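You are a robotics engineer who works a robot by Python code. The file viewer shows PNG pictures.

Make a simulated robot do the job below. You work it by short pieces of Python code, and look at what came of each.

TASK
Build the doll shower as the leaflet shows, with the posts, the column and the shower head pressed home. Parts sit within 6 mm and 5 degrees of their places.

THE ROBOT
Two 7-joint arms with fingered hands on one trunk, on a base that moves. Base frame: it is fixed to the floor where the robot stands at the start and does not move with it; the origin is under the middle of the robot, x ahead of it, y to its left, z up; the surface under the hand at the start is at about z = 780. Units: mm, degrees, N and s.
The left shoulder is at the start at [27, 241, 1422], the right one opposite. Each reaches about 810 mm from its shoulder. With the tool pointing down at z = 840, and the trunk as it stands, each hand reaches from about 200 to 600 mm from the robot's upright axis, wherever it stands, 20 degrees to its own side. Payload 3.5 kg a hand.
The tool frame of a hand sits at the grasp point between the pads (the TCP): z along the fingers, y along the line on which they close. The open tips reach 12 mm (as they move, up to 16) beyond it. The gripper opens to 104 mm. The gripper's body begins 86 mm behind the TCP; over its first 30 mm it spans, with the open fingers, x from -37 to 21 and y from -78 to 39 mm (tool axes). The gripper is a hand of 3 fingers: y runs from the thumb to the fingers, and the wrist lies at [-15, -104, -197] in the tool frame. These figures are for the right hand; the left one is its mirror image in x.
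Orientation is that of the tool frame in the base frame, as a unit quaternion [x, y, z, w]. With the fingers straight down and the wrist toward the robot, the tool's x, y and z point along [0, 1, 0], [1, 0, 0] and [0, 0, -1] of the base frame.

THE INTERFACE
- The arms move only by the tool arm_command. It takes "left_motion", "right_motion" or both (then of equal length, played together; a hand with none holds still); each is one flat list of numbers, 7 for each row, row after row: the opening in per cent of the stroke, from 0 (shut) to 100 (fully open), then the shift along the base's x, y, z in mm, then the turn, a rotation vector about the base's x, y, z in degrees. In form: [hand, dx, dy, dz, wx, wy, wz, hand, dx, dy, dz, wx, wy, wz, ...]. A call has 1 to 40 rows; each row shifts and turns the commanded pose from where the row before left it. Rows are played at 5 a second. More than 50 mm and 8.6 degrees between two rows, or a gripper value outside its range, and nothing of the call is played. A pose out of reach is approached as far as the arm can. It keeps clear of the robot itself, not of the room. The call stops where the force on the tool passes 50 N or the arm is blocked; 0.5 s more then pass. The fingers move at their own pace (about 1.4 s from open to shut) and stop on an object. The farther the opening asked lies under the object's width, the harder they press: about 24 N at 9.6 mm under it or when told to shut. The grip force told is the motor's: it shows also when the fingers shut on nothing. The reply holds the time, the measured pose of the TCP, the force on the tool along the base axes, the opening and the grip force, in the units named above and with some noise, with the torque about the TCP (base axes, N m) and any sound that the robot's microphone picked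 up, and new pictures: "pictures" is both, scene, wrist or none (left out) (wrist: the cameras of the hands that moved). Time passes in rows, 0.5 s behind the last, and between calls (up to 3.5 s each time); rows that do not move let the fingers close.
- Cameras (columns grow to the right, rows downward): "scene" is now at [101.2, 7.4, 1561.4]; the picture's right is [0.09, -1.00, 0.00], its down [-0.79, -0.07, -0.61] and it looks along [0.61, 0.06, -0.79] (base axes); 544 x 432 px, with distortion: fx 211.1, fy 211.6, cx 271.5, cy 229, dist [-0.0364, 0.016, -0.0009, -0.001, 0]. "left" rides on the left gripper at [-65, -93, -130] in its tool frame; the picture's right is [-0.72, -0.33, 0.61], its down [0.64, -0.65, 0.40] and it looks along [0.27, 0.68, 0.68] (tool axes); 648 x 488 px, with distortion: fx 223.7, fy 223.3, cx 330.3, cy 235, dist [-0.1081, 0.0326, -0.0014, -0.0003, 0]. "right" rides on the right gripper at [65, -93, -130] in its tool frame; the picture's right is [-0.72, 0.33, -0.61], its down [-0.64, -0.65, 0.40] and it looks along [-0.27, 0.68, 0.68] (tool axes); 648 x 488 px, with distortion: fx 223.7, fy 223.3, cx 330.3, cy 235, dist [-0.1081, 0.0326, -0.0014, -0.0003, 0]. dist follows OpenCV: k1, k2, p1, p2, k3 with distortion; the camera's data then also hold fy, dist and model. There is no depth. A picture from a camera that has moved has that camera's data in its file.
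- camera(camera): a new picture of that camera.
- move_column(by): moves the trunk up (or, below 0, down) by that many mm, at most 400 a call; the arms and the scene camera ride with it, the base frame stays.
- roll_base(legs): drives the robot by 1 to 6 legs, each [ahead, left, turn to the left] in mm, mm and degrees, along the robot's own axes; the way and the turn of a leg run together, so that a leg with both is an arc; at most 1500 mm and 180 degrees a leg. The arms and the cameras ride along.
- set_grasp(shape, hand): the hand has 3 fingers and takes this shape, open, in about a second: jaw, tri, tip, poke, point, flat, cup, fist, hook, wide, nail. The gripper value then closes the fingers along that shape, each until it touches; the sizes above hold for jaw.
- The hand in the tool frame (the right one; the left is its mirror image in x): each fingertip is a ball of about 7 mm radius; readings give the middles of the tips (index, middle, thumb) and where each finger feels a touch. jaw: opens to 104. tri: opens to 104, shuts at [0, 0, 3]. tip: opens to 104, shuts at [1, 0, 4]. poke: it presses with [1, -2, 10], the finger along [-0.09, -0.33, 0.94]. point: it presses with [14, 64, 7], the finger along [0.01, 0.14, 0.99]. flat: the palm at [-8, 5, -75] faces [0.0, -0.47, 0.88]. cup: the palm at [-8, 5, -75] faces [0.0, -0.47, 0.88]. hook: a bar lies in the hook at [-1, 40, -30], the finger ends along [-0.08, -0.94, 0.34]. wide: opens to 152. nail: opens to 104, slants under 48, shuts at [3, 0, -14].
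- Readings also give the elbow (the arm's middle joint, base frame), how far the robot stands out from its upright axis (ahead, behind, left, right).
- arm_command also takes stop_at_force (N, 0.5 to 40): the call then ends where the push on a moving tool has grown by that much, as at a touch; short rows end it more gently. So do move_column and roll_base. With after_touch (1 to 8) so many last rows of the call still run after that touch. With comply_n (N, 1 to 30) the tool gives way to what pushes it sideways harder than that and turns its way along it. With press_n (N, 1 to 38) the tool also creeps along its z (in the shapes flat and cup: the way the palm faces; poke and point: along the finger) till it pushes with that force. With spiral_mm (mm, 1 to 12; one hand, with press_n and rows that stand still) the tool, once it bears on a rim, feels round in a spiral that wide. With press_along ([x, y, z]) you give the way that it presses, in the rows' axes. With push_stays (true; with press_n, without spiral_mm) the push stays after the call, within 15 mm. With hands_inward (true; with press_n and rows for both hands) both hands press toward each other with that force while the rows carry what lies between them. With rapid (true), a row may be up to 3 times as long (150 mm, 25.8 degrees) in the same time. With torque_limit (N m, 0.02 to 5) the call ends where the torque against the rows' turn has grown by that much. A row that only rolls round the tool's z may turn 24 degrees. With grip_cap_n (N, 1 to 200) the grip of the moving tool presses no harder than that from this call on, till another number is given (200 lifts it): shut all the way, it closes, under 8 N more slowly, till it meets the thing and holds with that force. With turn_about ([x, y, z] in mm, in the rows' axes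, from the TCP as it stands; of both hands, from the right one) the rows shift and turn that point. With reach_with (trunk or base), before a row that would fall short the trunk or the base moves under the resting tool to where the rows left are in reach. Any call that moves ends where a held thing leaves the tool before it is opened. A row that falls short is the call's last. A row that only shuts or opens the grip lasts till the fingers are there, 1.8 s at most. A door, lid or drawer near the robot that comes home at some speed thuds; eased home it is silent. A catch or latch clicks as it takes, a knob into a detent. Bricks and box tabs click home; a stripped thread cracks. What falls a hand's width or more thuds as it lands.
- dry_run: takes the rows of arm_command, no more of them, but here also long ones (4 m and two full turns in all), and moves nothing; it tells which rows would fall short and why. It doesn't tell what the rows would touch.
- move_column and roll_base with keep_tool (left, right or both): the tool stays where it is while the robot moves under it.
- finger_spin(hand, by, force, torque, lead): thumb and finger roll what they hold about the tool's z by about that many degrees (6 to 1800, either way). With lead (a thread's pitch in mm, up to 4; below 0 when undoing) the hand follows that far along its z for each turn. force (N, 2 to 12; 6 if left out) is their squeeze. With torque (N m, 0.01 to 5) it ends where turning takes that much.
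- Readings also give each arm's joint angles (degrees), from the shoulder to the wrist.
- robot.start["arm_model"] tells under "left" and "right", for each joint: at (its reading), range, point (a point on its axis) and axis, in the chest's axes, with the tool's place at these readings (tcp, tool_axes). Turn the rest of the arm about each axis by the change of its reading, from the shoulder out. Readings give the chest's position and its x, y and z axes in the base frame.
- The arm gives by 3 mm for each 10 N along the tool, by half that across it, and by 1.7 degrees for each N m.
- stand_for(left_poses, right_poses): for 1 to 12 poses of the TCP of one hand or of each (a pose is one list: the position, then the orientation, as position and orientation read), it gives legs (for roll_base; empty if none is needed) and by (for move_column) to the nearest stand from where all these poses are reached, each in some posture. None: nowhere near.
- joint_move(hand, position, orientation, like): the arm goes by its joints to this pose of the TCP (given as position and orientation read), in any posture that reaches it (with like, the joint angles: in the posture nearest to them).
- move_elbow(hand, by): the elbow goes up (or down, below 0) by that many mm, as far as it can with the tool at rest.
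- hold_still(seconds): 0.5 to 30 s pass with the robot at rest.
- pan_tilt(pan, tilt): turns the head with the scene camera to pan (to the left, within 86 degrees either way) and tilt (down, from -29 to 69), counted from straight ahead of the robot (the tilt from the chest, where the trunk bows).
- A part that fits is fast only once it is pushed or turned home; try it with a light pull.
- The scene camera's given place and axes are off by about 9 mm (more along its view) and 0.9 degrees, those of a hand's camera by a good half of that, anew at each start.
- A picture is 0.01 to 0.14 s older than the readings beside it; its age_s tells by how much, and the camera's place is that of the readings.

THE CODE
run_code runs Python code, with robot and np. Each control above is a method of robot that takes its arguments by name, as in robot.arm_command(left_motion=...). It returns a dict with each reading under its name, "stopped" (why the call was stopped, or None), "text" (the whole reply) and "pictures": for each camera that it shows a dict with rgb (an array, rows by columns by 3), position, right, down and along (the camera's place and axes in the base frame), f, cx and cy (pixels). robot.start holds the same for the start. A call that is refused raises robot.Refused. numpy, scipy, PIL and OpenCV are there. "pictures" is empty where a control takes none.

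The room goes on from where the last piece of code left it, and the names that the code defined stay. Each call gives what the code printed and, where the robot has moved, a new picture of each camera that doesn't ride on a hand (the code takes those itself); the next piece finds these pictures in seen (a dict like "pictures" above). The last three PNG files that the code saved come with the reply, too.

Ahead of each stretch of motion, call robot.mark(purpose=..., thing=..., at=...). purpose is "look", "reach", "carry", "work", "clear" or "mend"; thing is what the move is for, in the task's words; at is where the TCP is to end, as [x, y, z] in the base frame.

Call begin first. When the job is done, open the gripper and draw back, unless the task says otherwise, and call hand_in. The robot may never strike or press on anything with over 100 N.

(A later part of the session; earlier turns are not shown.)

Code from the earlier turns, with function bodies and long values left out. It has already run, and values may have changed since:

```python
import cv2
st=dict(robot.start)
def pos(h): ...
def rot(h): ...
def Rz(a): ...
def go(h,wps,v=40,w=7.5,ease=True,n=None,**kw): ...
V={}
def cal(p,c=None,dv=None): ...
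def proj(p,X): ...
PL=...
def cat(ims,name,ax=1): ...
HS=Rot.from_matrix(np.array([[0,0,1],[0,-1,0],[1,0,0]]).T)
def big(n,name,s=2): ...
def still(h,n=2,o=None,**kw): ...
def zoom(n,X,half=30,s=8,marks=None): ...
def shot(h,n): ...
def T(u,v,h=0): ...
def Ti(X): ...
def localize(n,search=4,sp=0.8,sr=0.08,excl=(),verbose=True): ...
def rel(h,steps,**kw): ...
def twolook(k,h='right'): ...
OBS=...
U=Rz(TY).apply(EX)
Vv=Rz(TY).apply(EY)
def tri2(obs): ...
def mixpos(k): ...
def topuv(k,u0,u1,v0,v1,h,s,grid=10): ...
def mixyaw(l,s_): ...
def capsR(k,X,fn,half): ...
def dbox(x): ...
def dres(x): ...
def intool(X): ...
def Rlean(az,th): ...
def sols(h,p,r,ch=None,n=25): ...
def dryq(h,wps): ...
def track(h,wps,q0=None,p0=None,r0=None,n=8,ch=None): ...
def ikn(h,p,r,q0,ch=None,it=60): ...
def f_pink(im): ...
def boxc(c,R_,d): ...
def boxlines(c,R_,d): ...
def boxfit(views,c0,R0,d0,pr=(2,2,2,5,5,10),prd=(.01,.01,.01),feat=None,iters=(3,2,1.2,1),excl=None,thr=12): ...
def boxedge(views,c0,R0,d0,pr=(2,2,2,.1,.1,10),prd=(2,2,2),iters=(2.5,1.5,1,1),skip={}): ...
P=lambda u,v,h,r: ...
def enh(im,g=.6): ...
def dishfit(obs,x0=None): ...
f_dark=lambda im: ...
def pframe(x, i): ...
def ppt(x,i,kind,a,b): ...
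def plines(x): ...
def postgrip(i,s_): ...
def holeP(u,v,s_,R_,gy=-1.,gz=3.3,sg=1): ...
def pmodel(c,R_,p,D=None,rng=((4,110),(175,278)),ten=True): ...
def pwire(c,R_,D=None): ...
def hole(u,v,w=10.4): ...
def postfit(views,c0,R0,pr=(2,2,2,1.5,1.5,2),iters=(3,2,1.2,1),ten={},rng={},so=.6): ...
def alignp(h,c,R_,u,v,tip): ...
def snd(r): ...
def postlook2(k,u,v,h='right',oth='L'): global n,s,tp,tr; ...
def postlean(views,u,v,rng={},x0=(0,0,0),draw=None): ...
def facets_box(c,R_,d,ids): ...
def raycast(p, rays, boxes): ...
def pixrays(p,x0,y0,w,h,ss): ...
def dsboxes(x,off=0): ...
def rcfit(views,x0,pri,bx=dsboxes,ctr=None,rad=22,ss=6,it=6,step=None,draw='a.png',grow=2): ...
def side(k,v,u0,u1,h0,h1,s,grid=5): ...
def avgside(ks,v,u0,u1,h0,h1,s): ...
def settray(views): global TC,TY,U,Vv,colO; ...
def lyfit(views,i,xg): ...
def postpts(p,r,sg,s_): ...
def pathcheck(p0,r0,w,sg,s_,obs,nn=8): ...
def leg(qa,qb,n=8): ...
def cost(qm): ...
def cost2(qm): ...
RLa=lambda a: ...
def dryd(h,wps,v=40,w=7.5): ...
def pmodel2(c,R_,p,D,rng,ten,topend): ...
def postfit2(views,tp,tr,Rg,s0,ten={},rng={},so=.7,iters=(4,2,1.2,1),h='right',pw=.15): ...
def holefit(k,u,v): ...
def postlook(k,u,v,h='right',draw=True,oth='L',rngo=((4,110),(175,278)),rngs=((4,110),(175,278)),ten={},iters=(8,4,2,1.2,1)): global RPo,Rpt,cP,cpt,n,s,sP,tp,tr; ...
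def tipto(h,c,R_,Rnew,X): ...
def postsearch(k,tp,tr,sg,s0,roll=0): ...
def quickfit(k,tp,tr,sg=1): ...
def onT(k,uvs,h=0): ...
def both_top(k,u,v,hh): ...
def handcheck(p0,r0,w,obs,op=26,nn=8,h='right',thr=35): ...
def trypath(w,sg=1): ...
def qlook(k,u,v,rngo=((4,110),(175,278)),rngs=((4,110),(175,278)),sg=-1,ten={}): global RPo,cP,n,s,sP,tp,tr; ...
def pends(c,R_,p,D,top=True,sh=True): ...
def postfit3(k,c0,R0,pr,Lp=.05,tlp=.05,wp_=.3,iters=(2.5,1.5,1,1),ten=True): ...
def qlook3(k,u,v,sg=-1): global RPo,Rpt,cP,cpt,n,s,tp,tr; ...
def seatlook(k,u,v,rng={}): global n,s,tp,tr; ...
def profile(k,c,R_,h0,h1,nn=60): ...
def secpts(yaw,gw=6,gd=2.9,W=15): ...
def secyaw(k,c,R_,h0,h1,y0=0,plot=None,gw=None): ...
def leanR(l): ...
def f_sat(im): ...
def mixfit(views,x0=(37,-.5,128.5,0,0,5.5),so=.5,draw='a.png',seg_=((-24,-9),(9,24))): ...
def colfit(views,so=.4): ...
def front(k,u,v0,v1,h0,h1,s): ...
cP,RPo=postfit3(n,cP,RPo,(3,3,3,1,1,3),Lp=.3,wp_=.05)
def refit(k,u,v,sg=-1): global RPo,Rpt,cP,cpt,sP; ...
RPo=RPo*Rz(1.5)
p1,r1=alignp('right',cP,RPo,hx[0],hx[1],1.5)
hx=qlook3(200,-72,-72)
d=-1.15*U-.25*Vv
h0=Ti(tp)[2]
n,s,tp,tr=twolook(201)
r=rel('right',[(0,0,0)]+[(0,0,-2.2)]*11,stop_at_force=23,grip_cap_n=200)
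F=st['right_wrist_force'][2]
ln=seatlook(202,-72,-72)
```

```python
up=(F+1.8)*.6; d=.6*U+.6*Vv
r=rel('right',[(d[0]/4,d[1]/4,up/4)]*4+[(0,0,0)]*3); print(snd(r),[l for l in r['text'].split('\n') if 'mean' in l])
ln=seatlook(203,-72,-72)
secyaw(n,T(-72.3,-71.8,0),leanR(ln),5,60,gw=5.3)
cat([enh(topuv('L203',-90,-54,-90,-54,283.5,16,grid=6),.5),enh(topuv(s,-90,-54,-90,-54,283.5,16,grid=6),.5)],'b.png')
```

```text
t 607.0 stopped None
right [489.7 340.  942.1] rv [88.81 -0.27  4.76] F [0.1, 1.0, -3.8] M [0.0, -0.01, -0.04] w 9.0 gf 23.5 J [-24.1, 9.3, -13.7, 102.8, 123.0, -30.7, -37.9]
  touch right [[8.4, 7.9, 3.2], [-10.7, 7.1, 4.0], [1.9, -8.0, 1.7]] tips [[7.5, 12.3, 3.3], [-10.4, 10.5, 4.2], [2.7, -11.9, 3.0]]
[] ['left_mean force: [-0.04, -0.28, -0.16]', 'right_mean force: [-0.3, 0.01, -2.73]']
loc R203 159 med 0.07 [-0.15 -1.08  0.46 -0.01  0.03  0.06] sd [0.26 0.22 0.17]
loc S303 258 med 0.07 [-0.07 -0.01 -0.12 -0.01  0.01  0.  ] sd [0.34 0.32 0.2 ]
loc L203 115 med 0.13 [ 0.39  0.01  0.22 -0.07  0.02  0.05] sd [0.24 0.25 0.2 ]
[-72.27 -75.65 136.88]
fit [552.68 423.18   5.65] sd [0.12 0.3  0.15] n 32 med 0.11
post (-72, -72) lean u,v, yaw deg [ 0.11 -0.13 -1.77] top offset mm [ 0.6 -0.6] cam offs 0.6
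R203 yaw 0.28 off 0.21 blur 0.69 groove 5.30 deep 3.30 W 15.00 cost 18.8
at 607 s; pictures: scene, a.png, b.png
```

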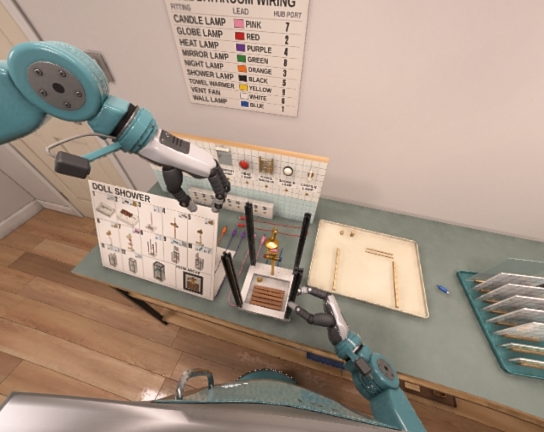

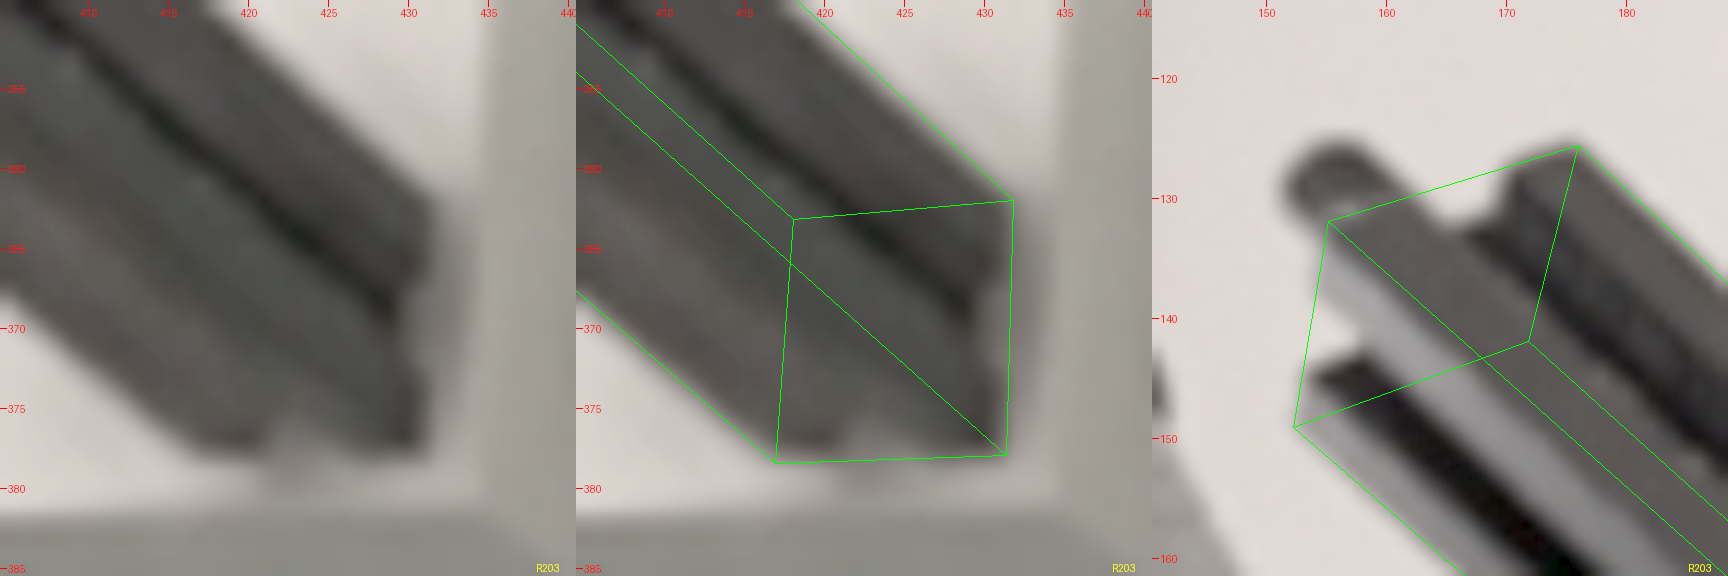

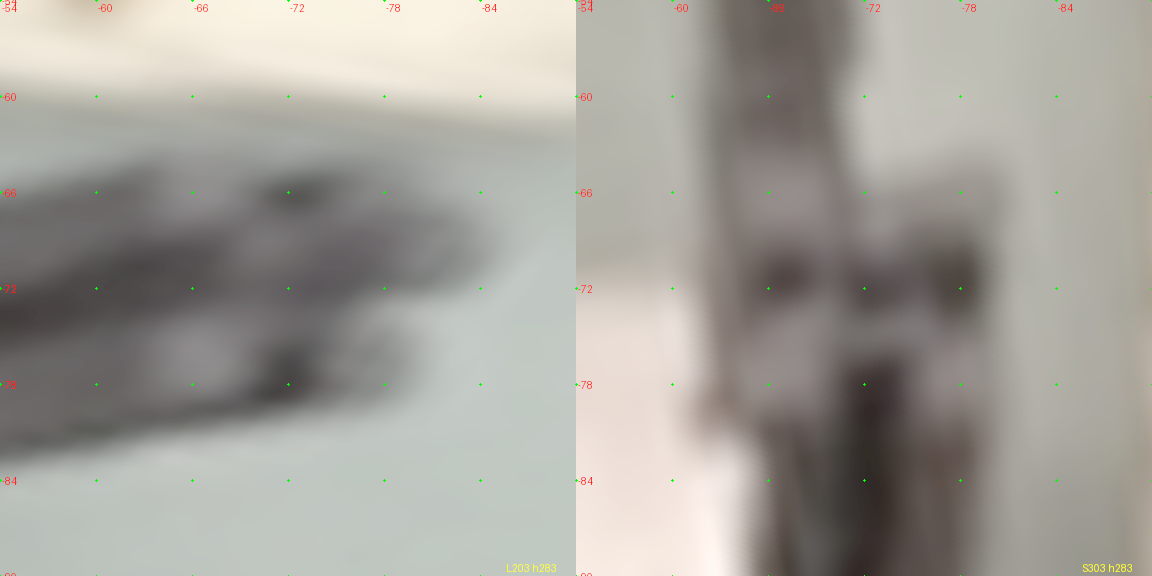

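```python
robot.mark(purpose='clear',thing='post',at=[float(x) for x in pos('right')-45*Vv])
r=still('right',2,o=32); print(snd(r))
n,s,tp,tr=twolook(204); shot('left','L204'); localize('L204')
OBS['postFR']=np.array([T(-72+a,-72+b,h) for h in range(0,291,10) for a in(-7,7) for b in(-7,7)])
ln=postlean([n,'L204',s],-72,-72); secyaw(n,T(-72.3,-71.8,0),leanR(ln),5,60,gw=5.3)
# which views see the rack, and from where
Xr_=np.array([690,-300,840.]); out=[]
for k in V:
    try:
        p=cal(k); d=Xr_-p['position']; uv=proj(p,Xr_)[0]
        if d@p['along']>.4*np.linalg.norm(d) and 10<uv[0]<p['rgb'].shape[1]-10 and 10<uv[1]<p['rgb'].shape[0]-10: out.append((round(np.linalg.norm(d)),k,p['position'].round()))
    except Exception as e: pass
for o in sorted(out,key=lambda a:a[0])[:30]: print(o)
print([k for k in V][:60]); print({k:PL[k][:3] for k in PL})
```

```text
t 608.6 stopped None
right [489.7 341.9 943. ] rv [89.04 -0.09  4.58] F [0.7, -0.4, -0.9] M [-0.01, -0.02, -0.03] w 33.0 gf 0.0 J [-24.0, 9.4, -13.7, 102.9, 123.0, -30.7, -37.8]
[]
loc R204 156 med 0.06 [ 0.91 -0.3  -0.02  0.05  0.07 -0.01] sd [0.26 0.23 0.17]
loc S304 260 med 0.07 [ 0.01  0.03 -0.05 -0.01  0.    0.  ] sd [0.34 0.32 0.2 ]
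loc L204 116 med 0.14 [ 0.36 -0.    0.19 -0.06  0.02  0.06] sd [0.24 0.25 0.19]
post (-72, -72) lean u,v, yaw deg [ 0.23  0.1  -1.16] top offset mm [1.1 0.5] cam offs 0.6
R204 yaw 0.70 off 0.14 blur 0.64 groove 5.30 deep 3.39 W 14.98 cost 12.8
(218, 'R7', array([ 556., -449.,  926.]))
(219, 'R6', array([ 554., -445.,  931.]))
(225, 'R8', array([ 555., -449.,  942.]))
(277, 'R5', array([ 544., -454., 1018.]))
(332, 'L16', array([714.,  14., 948.]))
(332, 'R60', array([ 451., -178., 1036.]))
(333, 'L17', array([713.,  14., 950.]))
(334, 'R125', array([584.,   9., 912.]))
(337, 'L15', array([713.,  16., 953.]))
(338, 'R126', array([584.,   9., 926.]))
(341, 'L18', array([712.,  17., 964.]))
(385, 'L14', array([ 725.,   44., 1009.]))
(414, 'R9', array([ 442.,  -15., 1009.]))
(450, 'R4', array([ 545., -453., 1238.]))
(487, 'L13', array([ 659.,   99., 1117.]))
(506, 'R170', array([552., 177., 934.]))
(507, 'R169', array([544., 176., 935.]))
(510, 'R', array([ 451.,  -64., 1224.]))
(513, 'R168', array([537., 178., 946.]))
(535, 'R156', array([568., 199., 988.]))
(633, 'S5', array([ 325., -163., 1339.]))
(633, 'S6', array([ 325., -163., 1339.]))
(684, 'R3', array([ 418.,  185., 1237.]))
(705, 'S156', array([ 329.,   48., 1336.]))
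(705, 'S157', array([ 329.,   48., 1336.]))
(705, 'S158', array([ 329.,   48., 1335.]))
(705, 'S159', array([ 329.,   48., 1335.]))
(705, 'S160', array([ 329.,   48., 1336.]))
(705, 'S161', array([ 329.,   48., 1336.]))
(705, 'S163', array([ 329.,   48., 1336.]))
['S', 'S1', 'L', 'L1', 'L2', 'L3', 'L4', 'L5', 'R', 'R1', 'S2', 'R2', 'R3', 'L6', 'S3', 'R4', 'L7', 'S4', 'R5', 'S5', 'L8', 'R6', 'R7', 'R8', 'R9', 'S6', 'R10', 'S7', 'L9', 'R11', 'R12', 'R13', 'R14', 'S8', 'R15', 'R16', 'R17', 'R18', 'R19', 'S9', 'R20', 'R21', 'R22', 'R23', 'R24', 'R25', 'R26', 'R27', 'R28', 'R29', 'R30', 'R31', 'S10', 'R32', 'R33', 'R34', 'R35', 'S11', 'R36', 'S12']
{'wall': (array([1043.,  506., 1110.]), array([-0.05,  1.  ,  0.  ]), array([0., 0., 1.])), 'board': (array([880., 356., 785.]), array([-0.05,  1.  ,  0.  ]), array([0., 0., 1.])), 'leaf': (array([ 437.21, 1013.21,  782.  ]), array([ 0.06, -1.  ,  0.  ]), array([0.5 , 0.03, 0.86])), 'table': (array([  0.,   0., 783.]), array([1., 0., 0.]), array([0., 1., 0.])), 'tray': (array([  0.,   0., 802.]), array([1., 0., 0.]), array([0., 1., 0.])), 'rack': (array([  0.,   0., 794.]), array([1., 0., 0.]), array([0., 1., 0.])), 'parts': (array([  0.,   0., 788.]), array([1., 0., 0.]), array([0., 1., 0.])), 'panel': (array([ 640., -235.,  790.]), array([ 0.17, -0.98, -0.  ]), array([0., 0., 1.]))}
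at 609 s; pictures: scene
```

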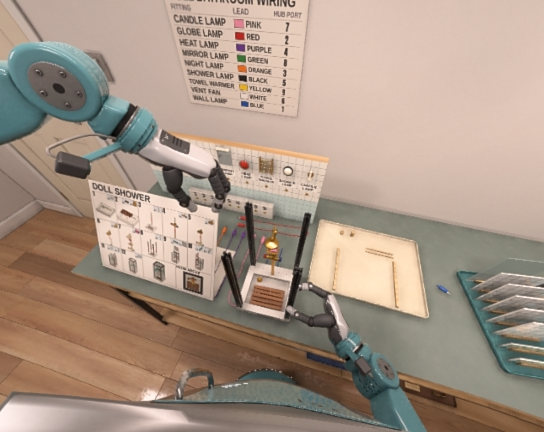

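```python
print(sorted(V.keys())[-20:])
big('R6','a.png',2)
big('R8','b.png',2)
big('L16','c.png',2)
```

```text
['S293', 'S294', 'S295', 'S296', 'S297', 'S298', 'S299', 'S3', 'S300', 'S301', 'S302', 'S303', 'S304', 'S4', 'S5', 'S6', 'S7', 'S8', 'S9', 'tmp']
at 609 s; pictures: a.png, b.png, c.png
```

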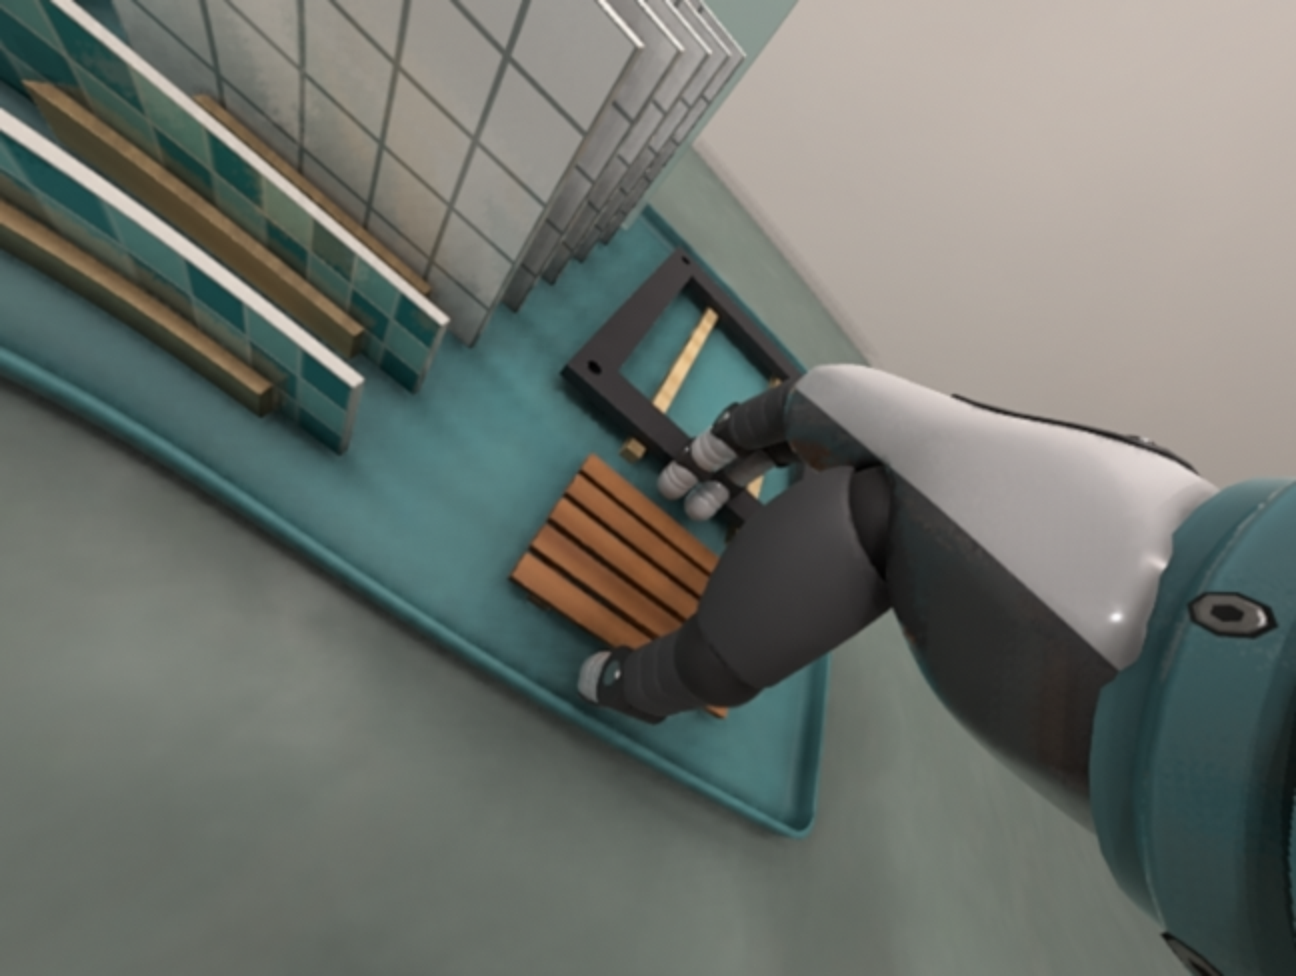

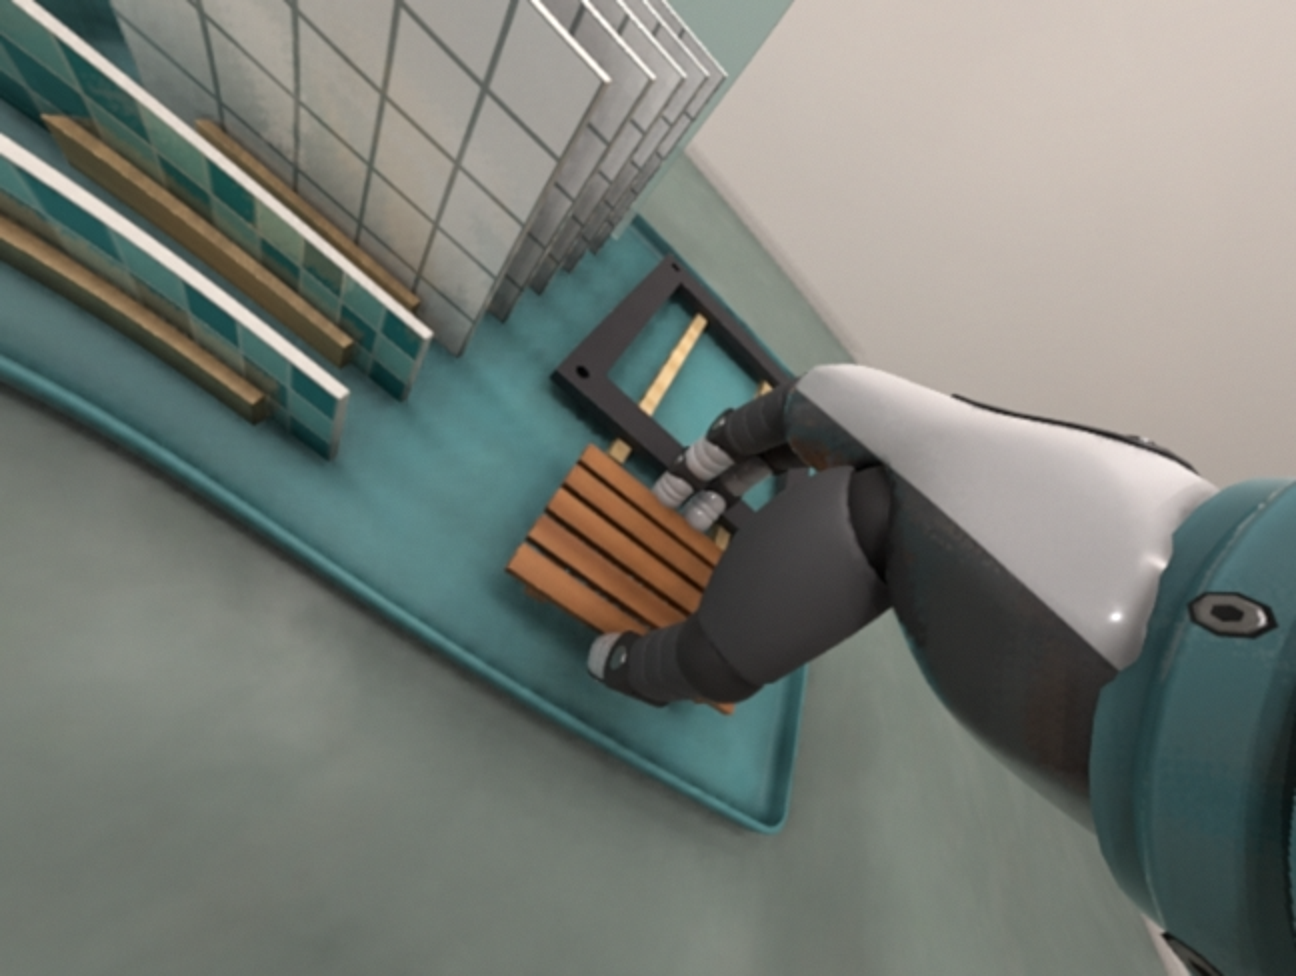

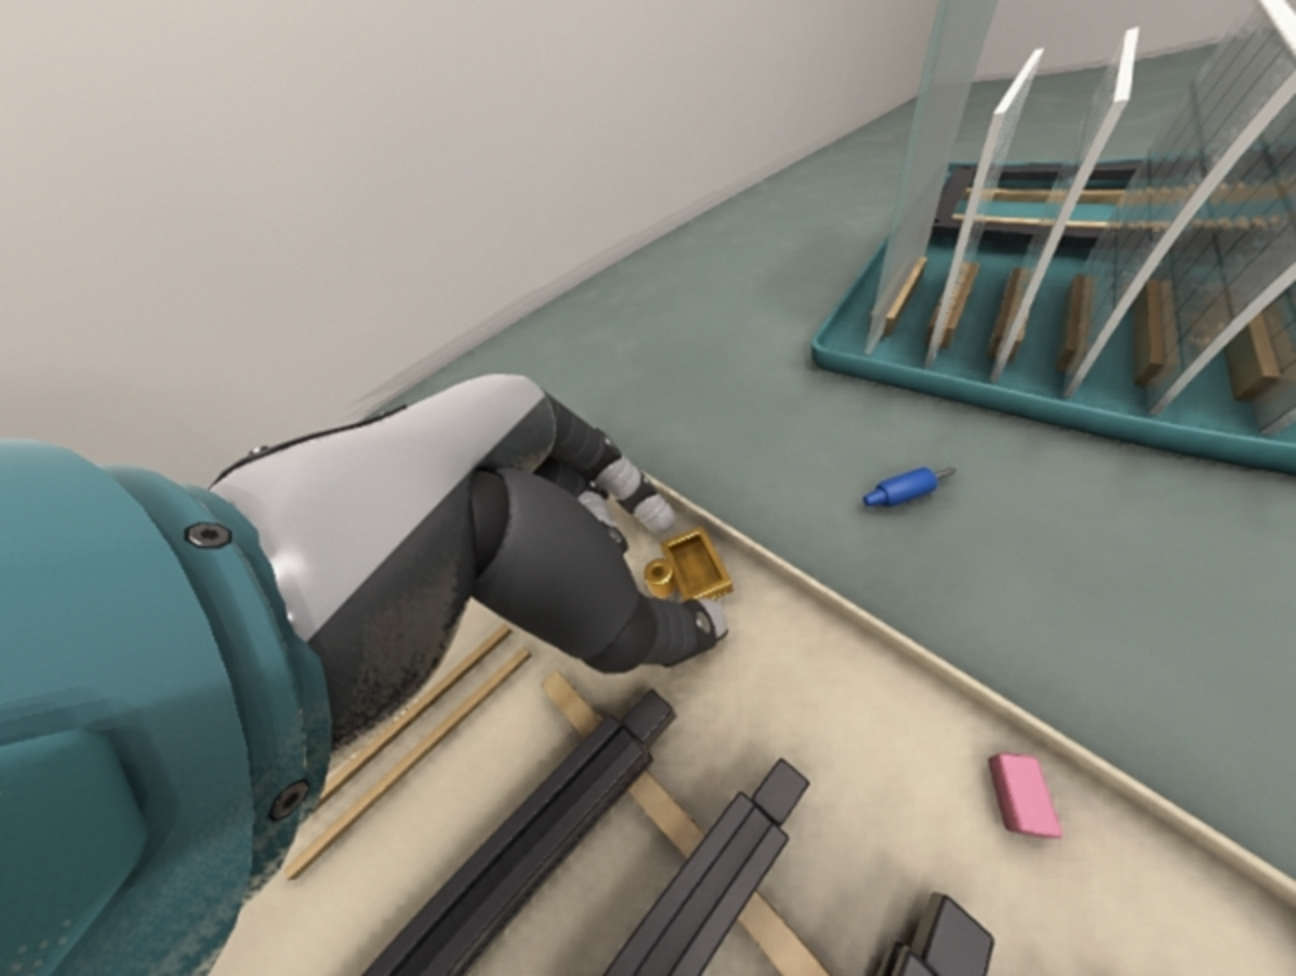

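```python
print(V['L1'].keys())
for k in ['L1','L2','L3','L4','L5','S1','S2','S3','S4','S5','S6']:
    if k in V: print(k,np.round(V[k]['position']),np.round(V[k]['along'],2))
big('L2','a.png',2)
big('L3','b.png',2)
big('L4','c.png',2)
```

```text
dict_keys(['position', 'right', 'down', 'along', 'f', 'cx', 'cy', 'fy', 'dist', 'model', 'age_s', 'rgb', 'cam', 'name', 'loose', 'g', 'm', 'c'])
L1 [ 286.  632. 1241.] [ 0.68  0.27 -0.68]
L2 [390. 700. 992.] [0.79 0.61 0.  ]
L3 [356. 622. 926.] [0.79 0.61 0.01]
L4 [326. 857. 898.] [ 0.79  0.61 -0.  ]
L5 [ 390.  896. 1009.] [0.8  0.61 0.  ]
S1 [ 140.  475. 1561.] [ 0.61  0.06 -0.79]
S2 [ 140.  477. 1562.] [ 0.61  0.05 -0.79]
S3 [ 140.  477. 1563.] [ 0.61  0.05 -0.79]
S4 [ 267. -160. 1563.] [ 0.61  0.05 -0.79]
S5 [ 318. -162. 1344.] [ 0.61  0.05 -0.79]
S6 [ 318. -162. 1344.] [ 0.61  0.05 -0.79]
at 609 s; pictures: a.png, b.png, c.png
```

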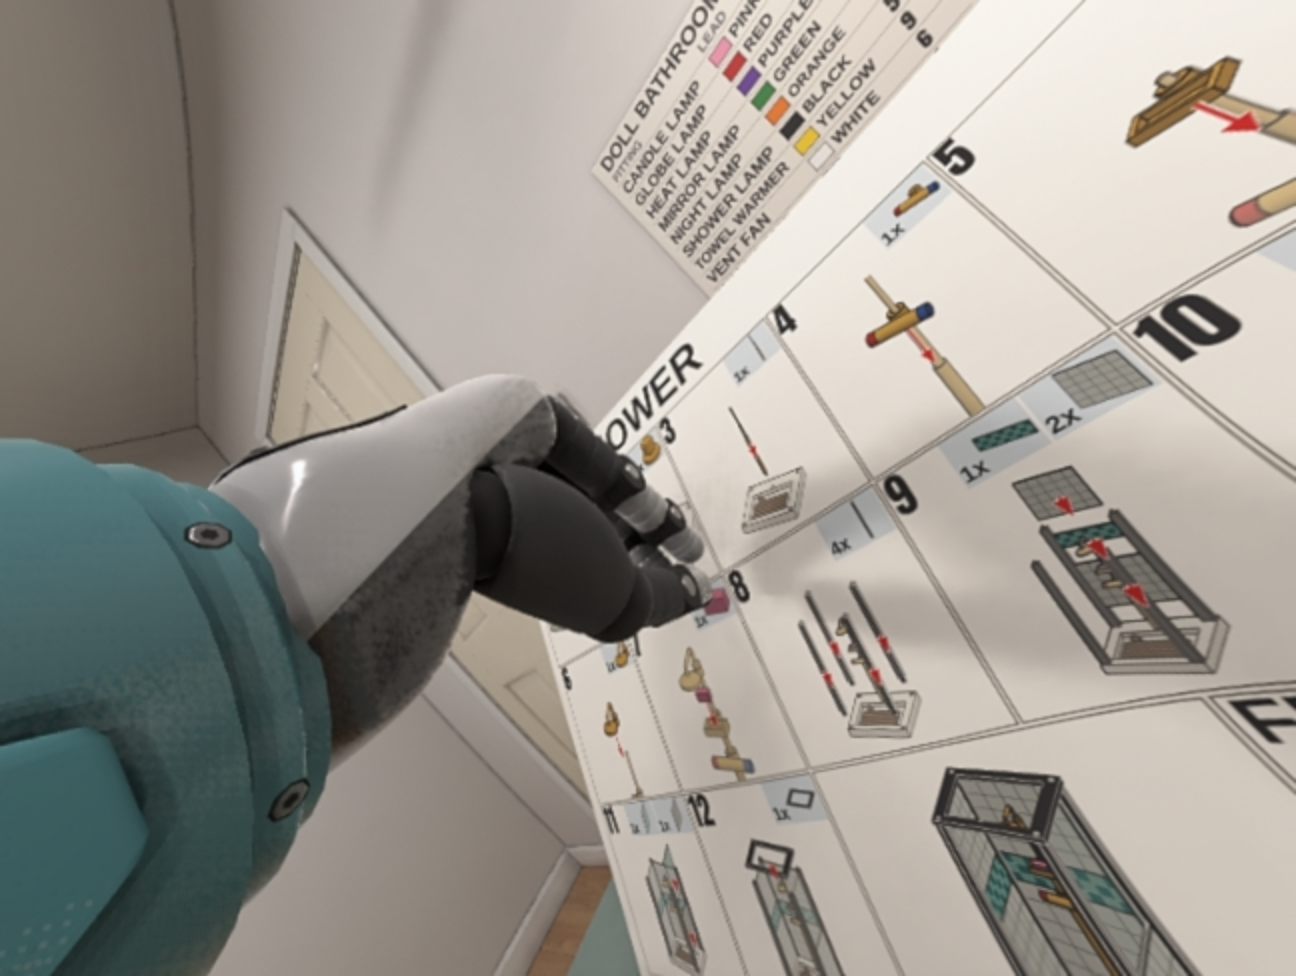

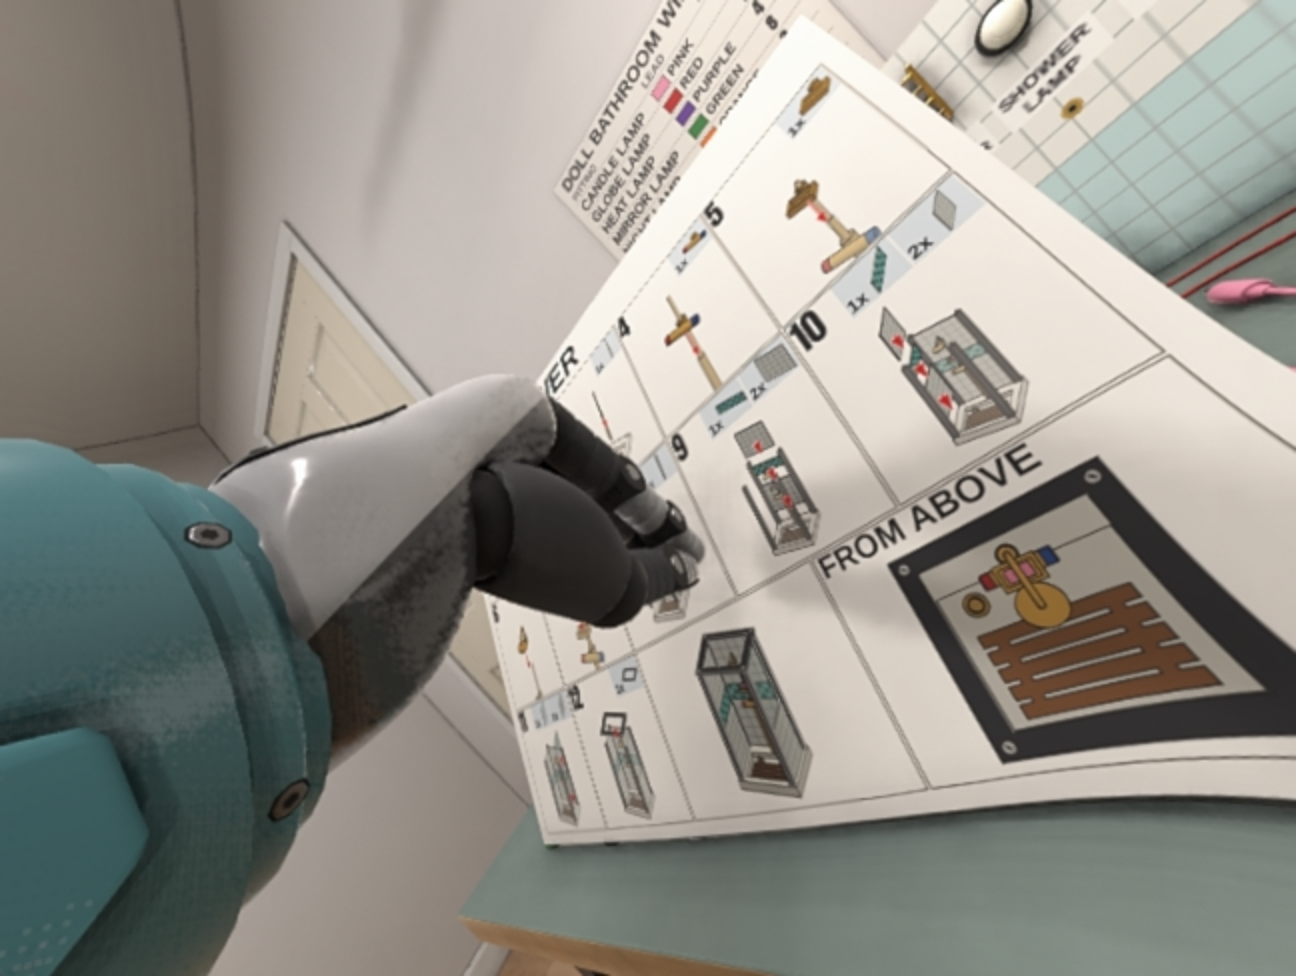

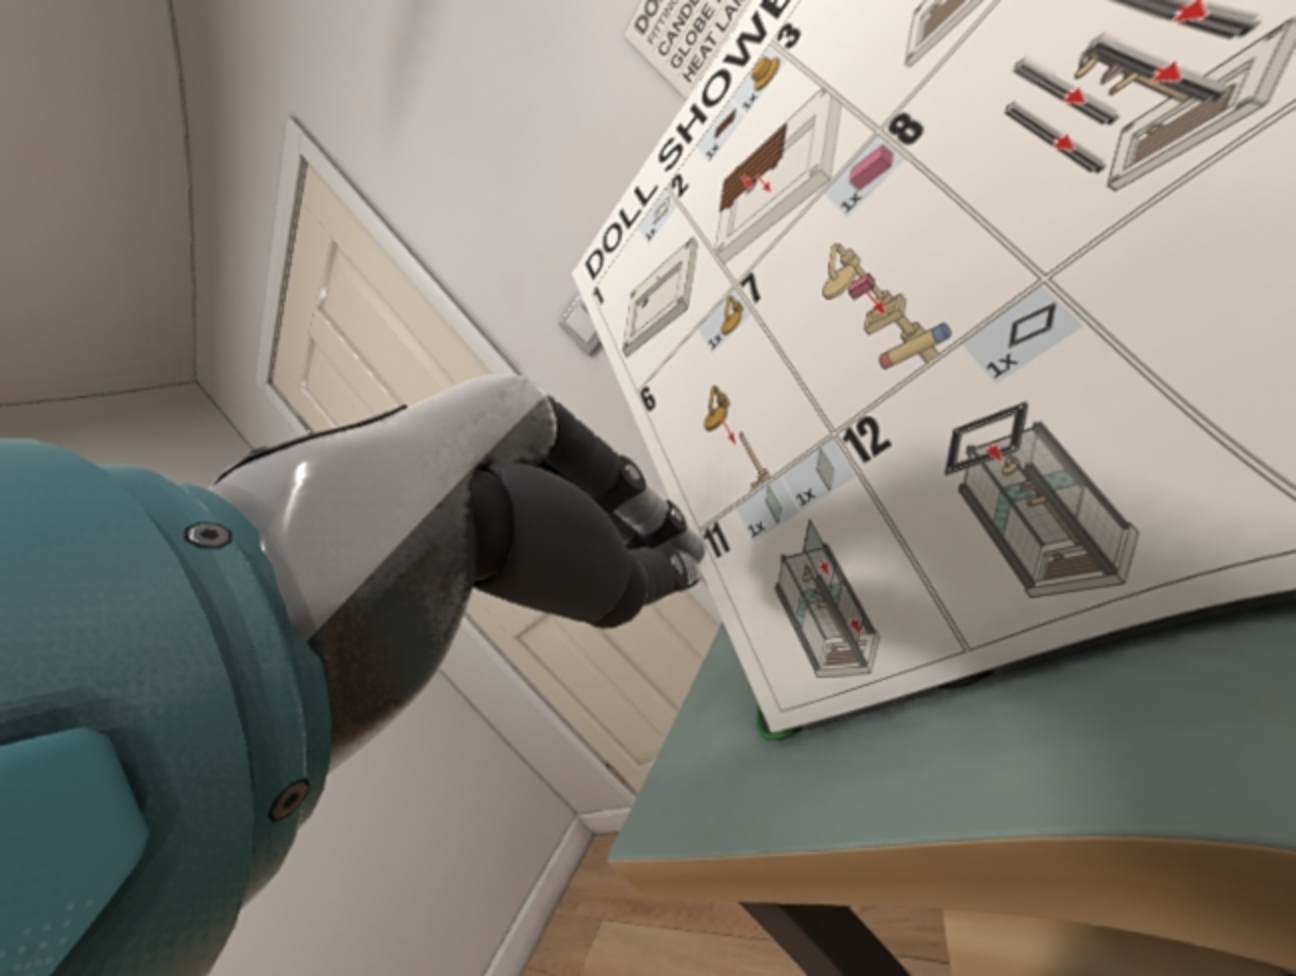

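```python
def crop(k,u0,v0,u1,v1,s,rotdeg=0):
    im=V[k]['rgb']
    cu,cv=(u0+u1)/2,(v0+v1)/2
    M=cv2.getRotationMatrix2D((cu,cv),rotdeg,s)
    W=int((u1-u0)*s);H=int((v1-v0)*s)
    M[0,2]+=W/2-cu;M[1,2]+=H/2-cv
    return cv2.warpAffine(im,M,(W,H),flags=cv2.INTER_CUBIC)
a=crop('L2',485,215,645,345,6,-35); b=crop('L3',420,120,560,250,6,-35)
cat([a,b],'a.png')
a=crop('L4',350,220,480,350,6,-25); b=crop('L4',450,170,600,300,6,-25)
cat([a,b],'b.png')
a=crop('S5',190,120,420,290,6); cat([a],'c.png')
```

```text
at 609 s; pictures: a.png, b.png, c.png
```

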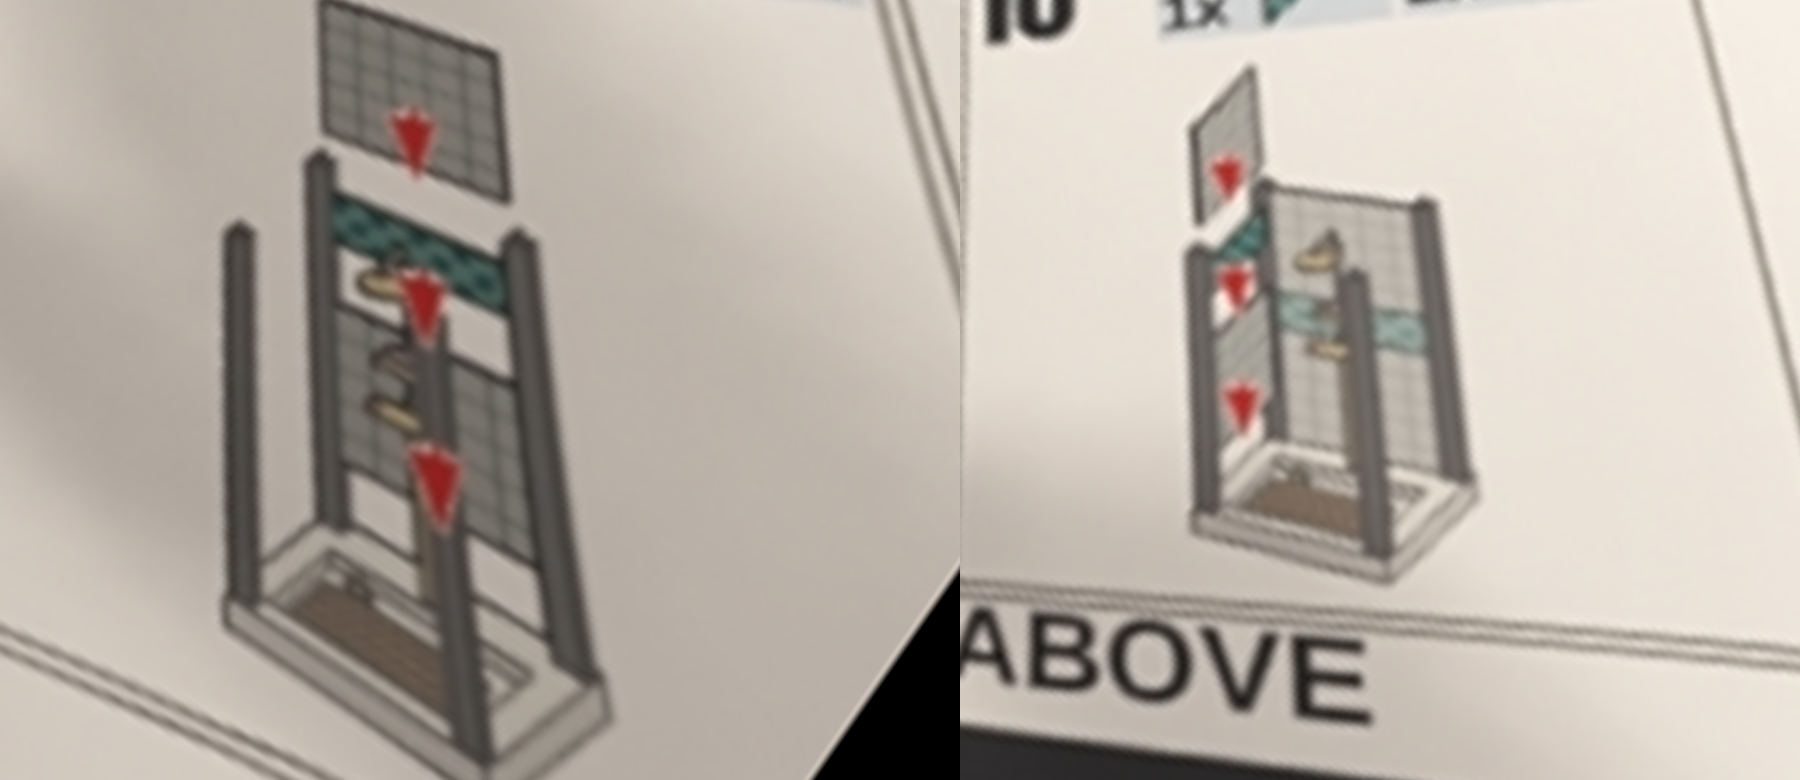

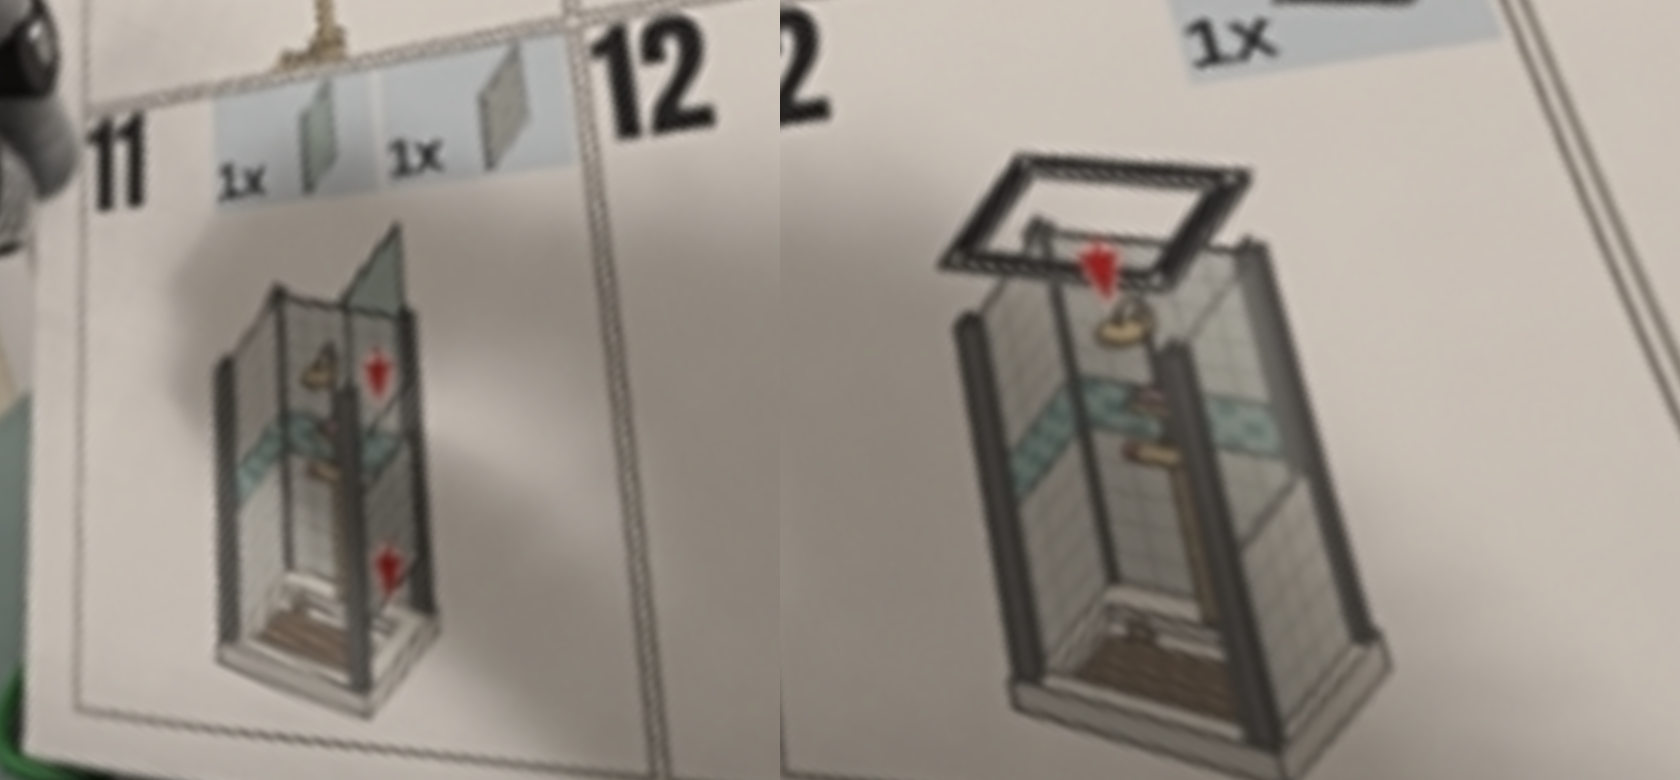

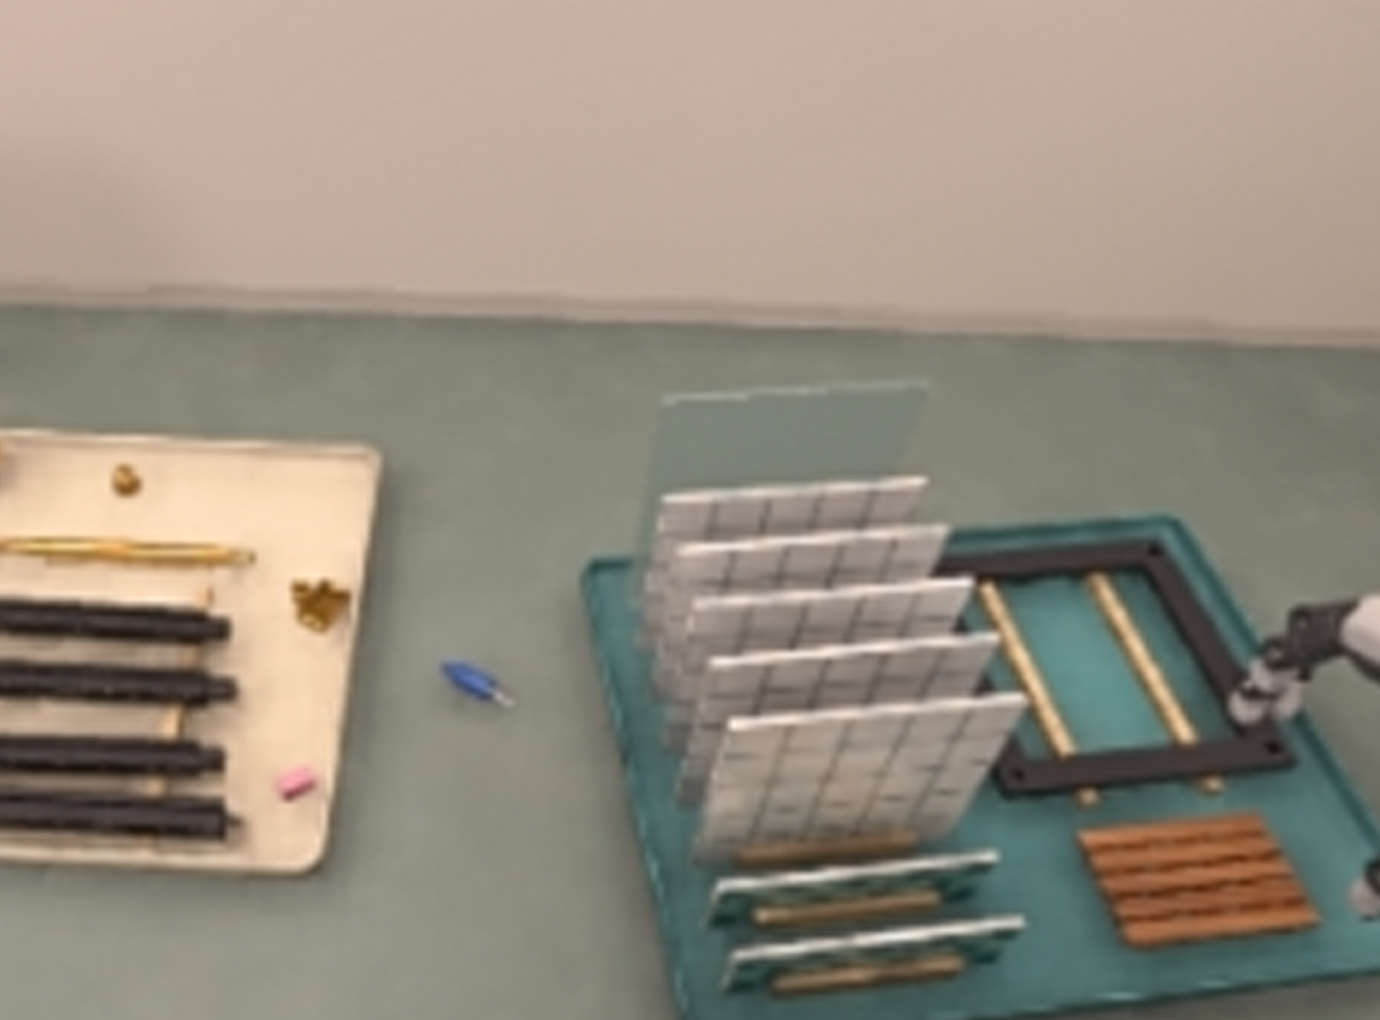

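```python
print(type(HS)); 
try: print(np.round(np.array(HS),1))
except Exception as e: print(HS)
Ls=sorted([int(k[1:]) for k in V if k[0]=='L' and k[1:].isdigit()]); Rs=sorted([int(k[1:]) for k in V if k[0]=='R' and k[1:].isdigit()])
print(Ls[-30:],Rs[-30:])
print({k:(v if not hasattr(v,'shape') or v.size<20 else v.shape) for k,v in V['R%d'%Rs[-1]].items()})
print(st.keys() if isinstance(st,dict) else st)
big('L%d'%Ls[-1],'a.png',2); big('R%d'%Rs[-1],'b.png',2)
```

```text
<class 'scipy.spatial.transform._rotation.Rotation'>
Rotation.from_matrix(array([[ 0.,  0.,  1.],
                            [ 0., -1.,  0.],
                            [ 1.,  0.,  0.]]))
[162, 163, 164, 165, 166, 167, 171, 172, 173, 174, 175, 176, 181, 182, 184, 186, 187, 189, 190, 192, 193, 194, 195, 196, 198, 199, 200, 202, 203, 204] [175, 176, 177, 178, 179, 180, 181, 182, 183, 184, 185, 186, 187, 188, 189, 190, 191, 192, 193, 194, 195, 196, 197, 198, 199, 200, 201, 202, 203, 204]
{'position': array([ 398.7,  207.7, 1003.9]), 'right': array([ 0.39, -0.61, -0.69]), 'down': array([-0.64,  0.36, -0.68]), 'along': array([ 0.66,  0.71, -0.25]), 'f': 223.7, 'cx': 330.3, 'cy': 235.0, 'fy': 223.3, 'dist': array([-0.11,  0.03, -0.  , -0.  ,  0.  ]), 'model': 'radial', 'age_s': 0.054, 'rgb': (488, 648, 3), 'cam': 'right', 'name': 'R204', 'g': (488, 648), 'm': (488, 648)}
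dict_keys(['stopped', 'text', 'clock', 'left_position', 'left_orientation', 'left_wrist_force', 'left_moment', 'left_grip_width', 'left_finger_force', 'left_shape', 'left_fingertips', 'left_joint angles', 'left_elbow', 'right_position', 'right_orientation', 'right_wrist_force', 'right_moment', 'right_grip_width', 'right_finger_force', 'right_shape', 'right_fingertips', 'right_joint angles', 'right_elbow', 'trunk travel left (down, up)', 'robot x, y, heading', 'stands out', 'chest position', 'chest axes', 'head pan, tilt', 'pictures', 'arm_model', "left joints allow a turn about the tool's z of", "right joints allow a turn about the tool's z of", 'right_touch', 'stopped in row 5 (right hand)', 'left_mean force', 'right_mean force', 'stopped in row 9 (right hand)', 'stopped in row 8 (right hand)', 'stopped in row 4 (right hand)', 'right hand out of reach, approached as far as the arm can', 'stopped in row 7 (right hand)', 'heard', 'stopped in row 16 (right hand)', 'left hand out of reach, approached as far as the arm can', 'left_touch', 'stopped in row 7 (left hand)', 'stopped in row 4 (left hand)', 'stopped in row 8 (left hand)', 'stopped in row 6 (right hand)', 'stopped in row 12 (right hand)'])
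at 609 s; pictures: a.png, b.png
```

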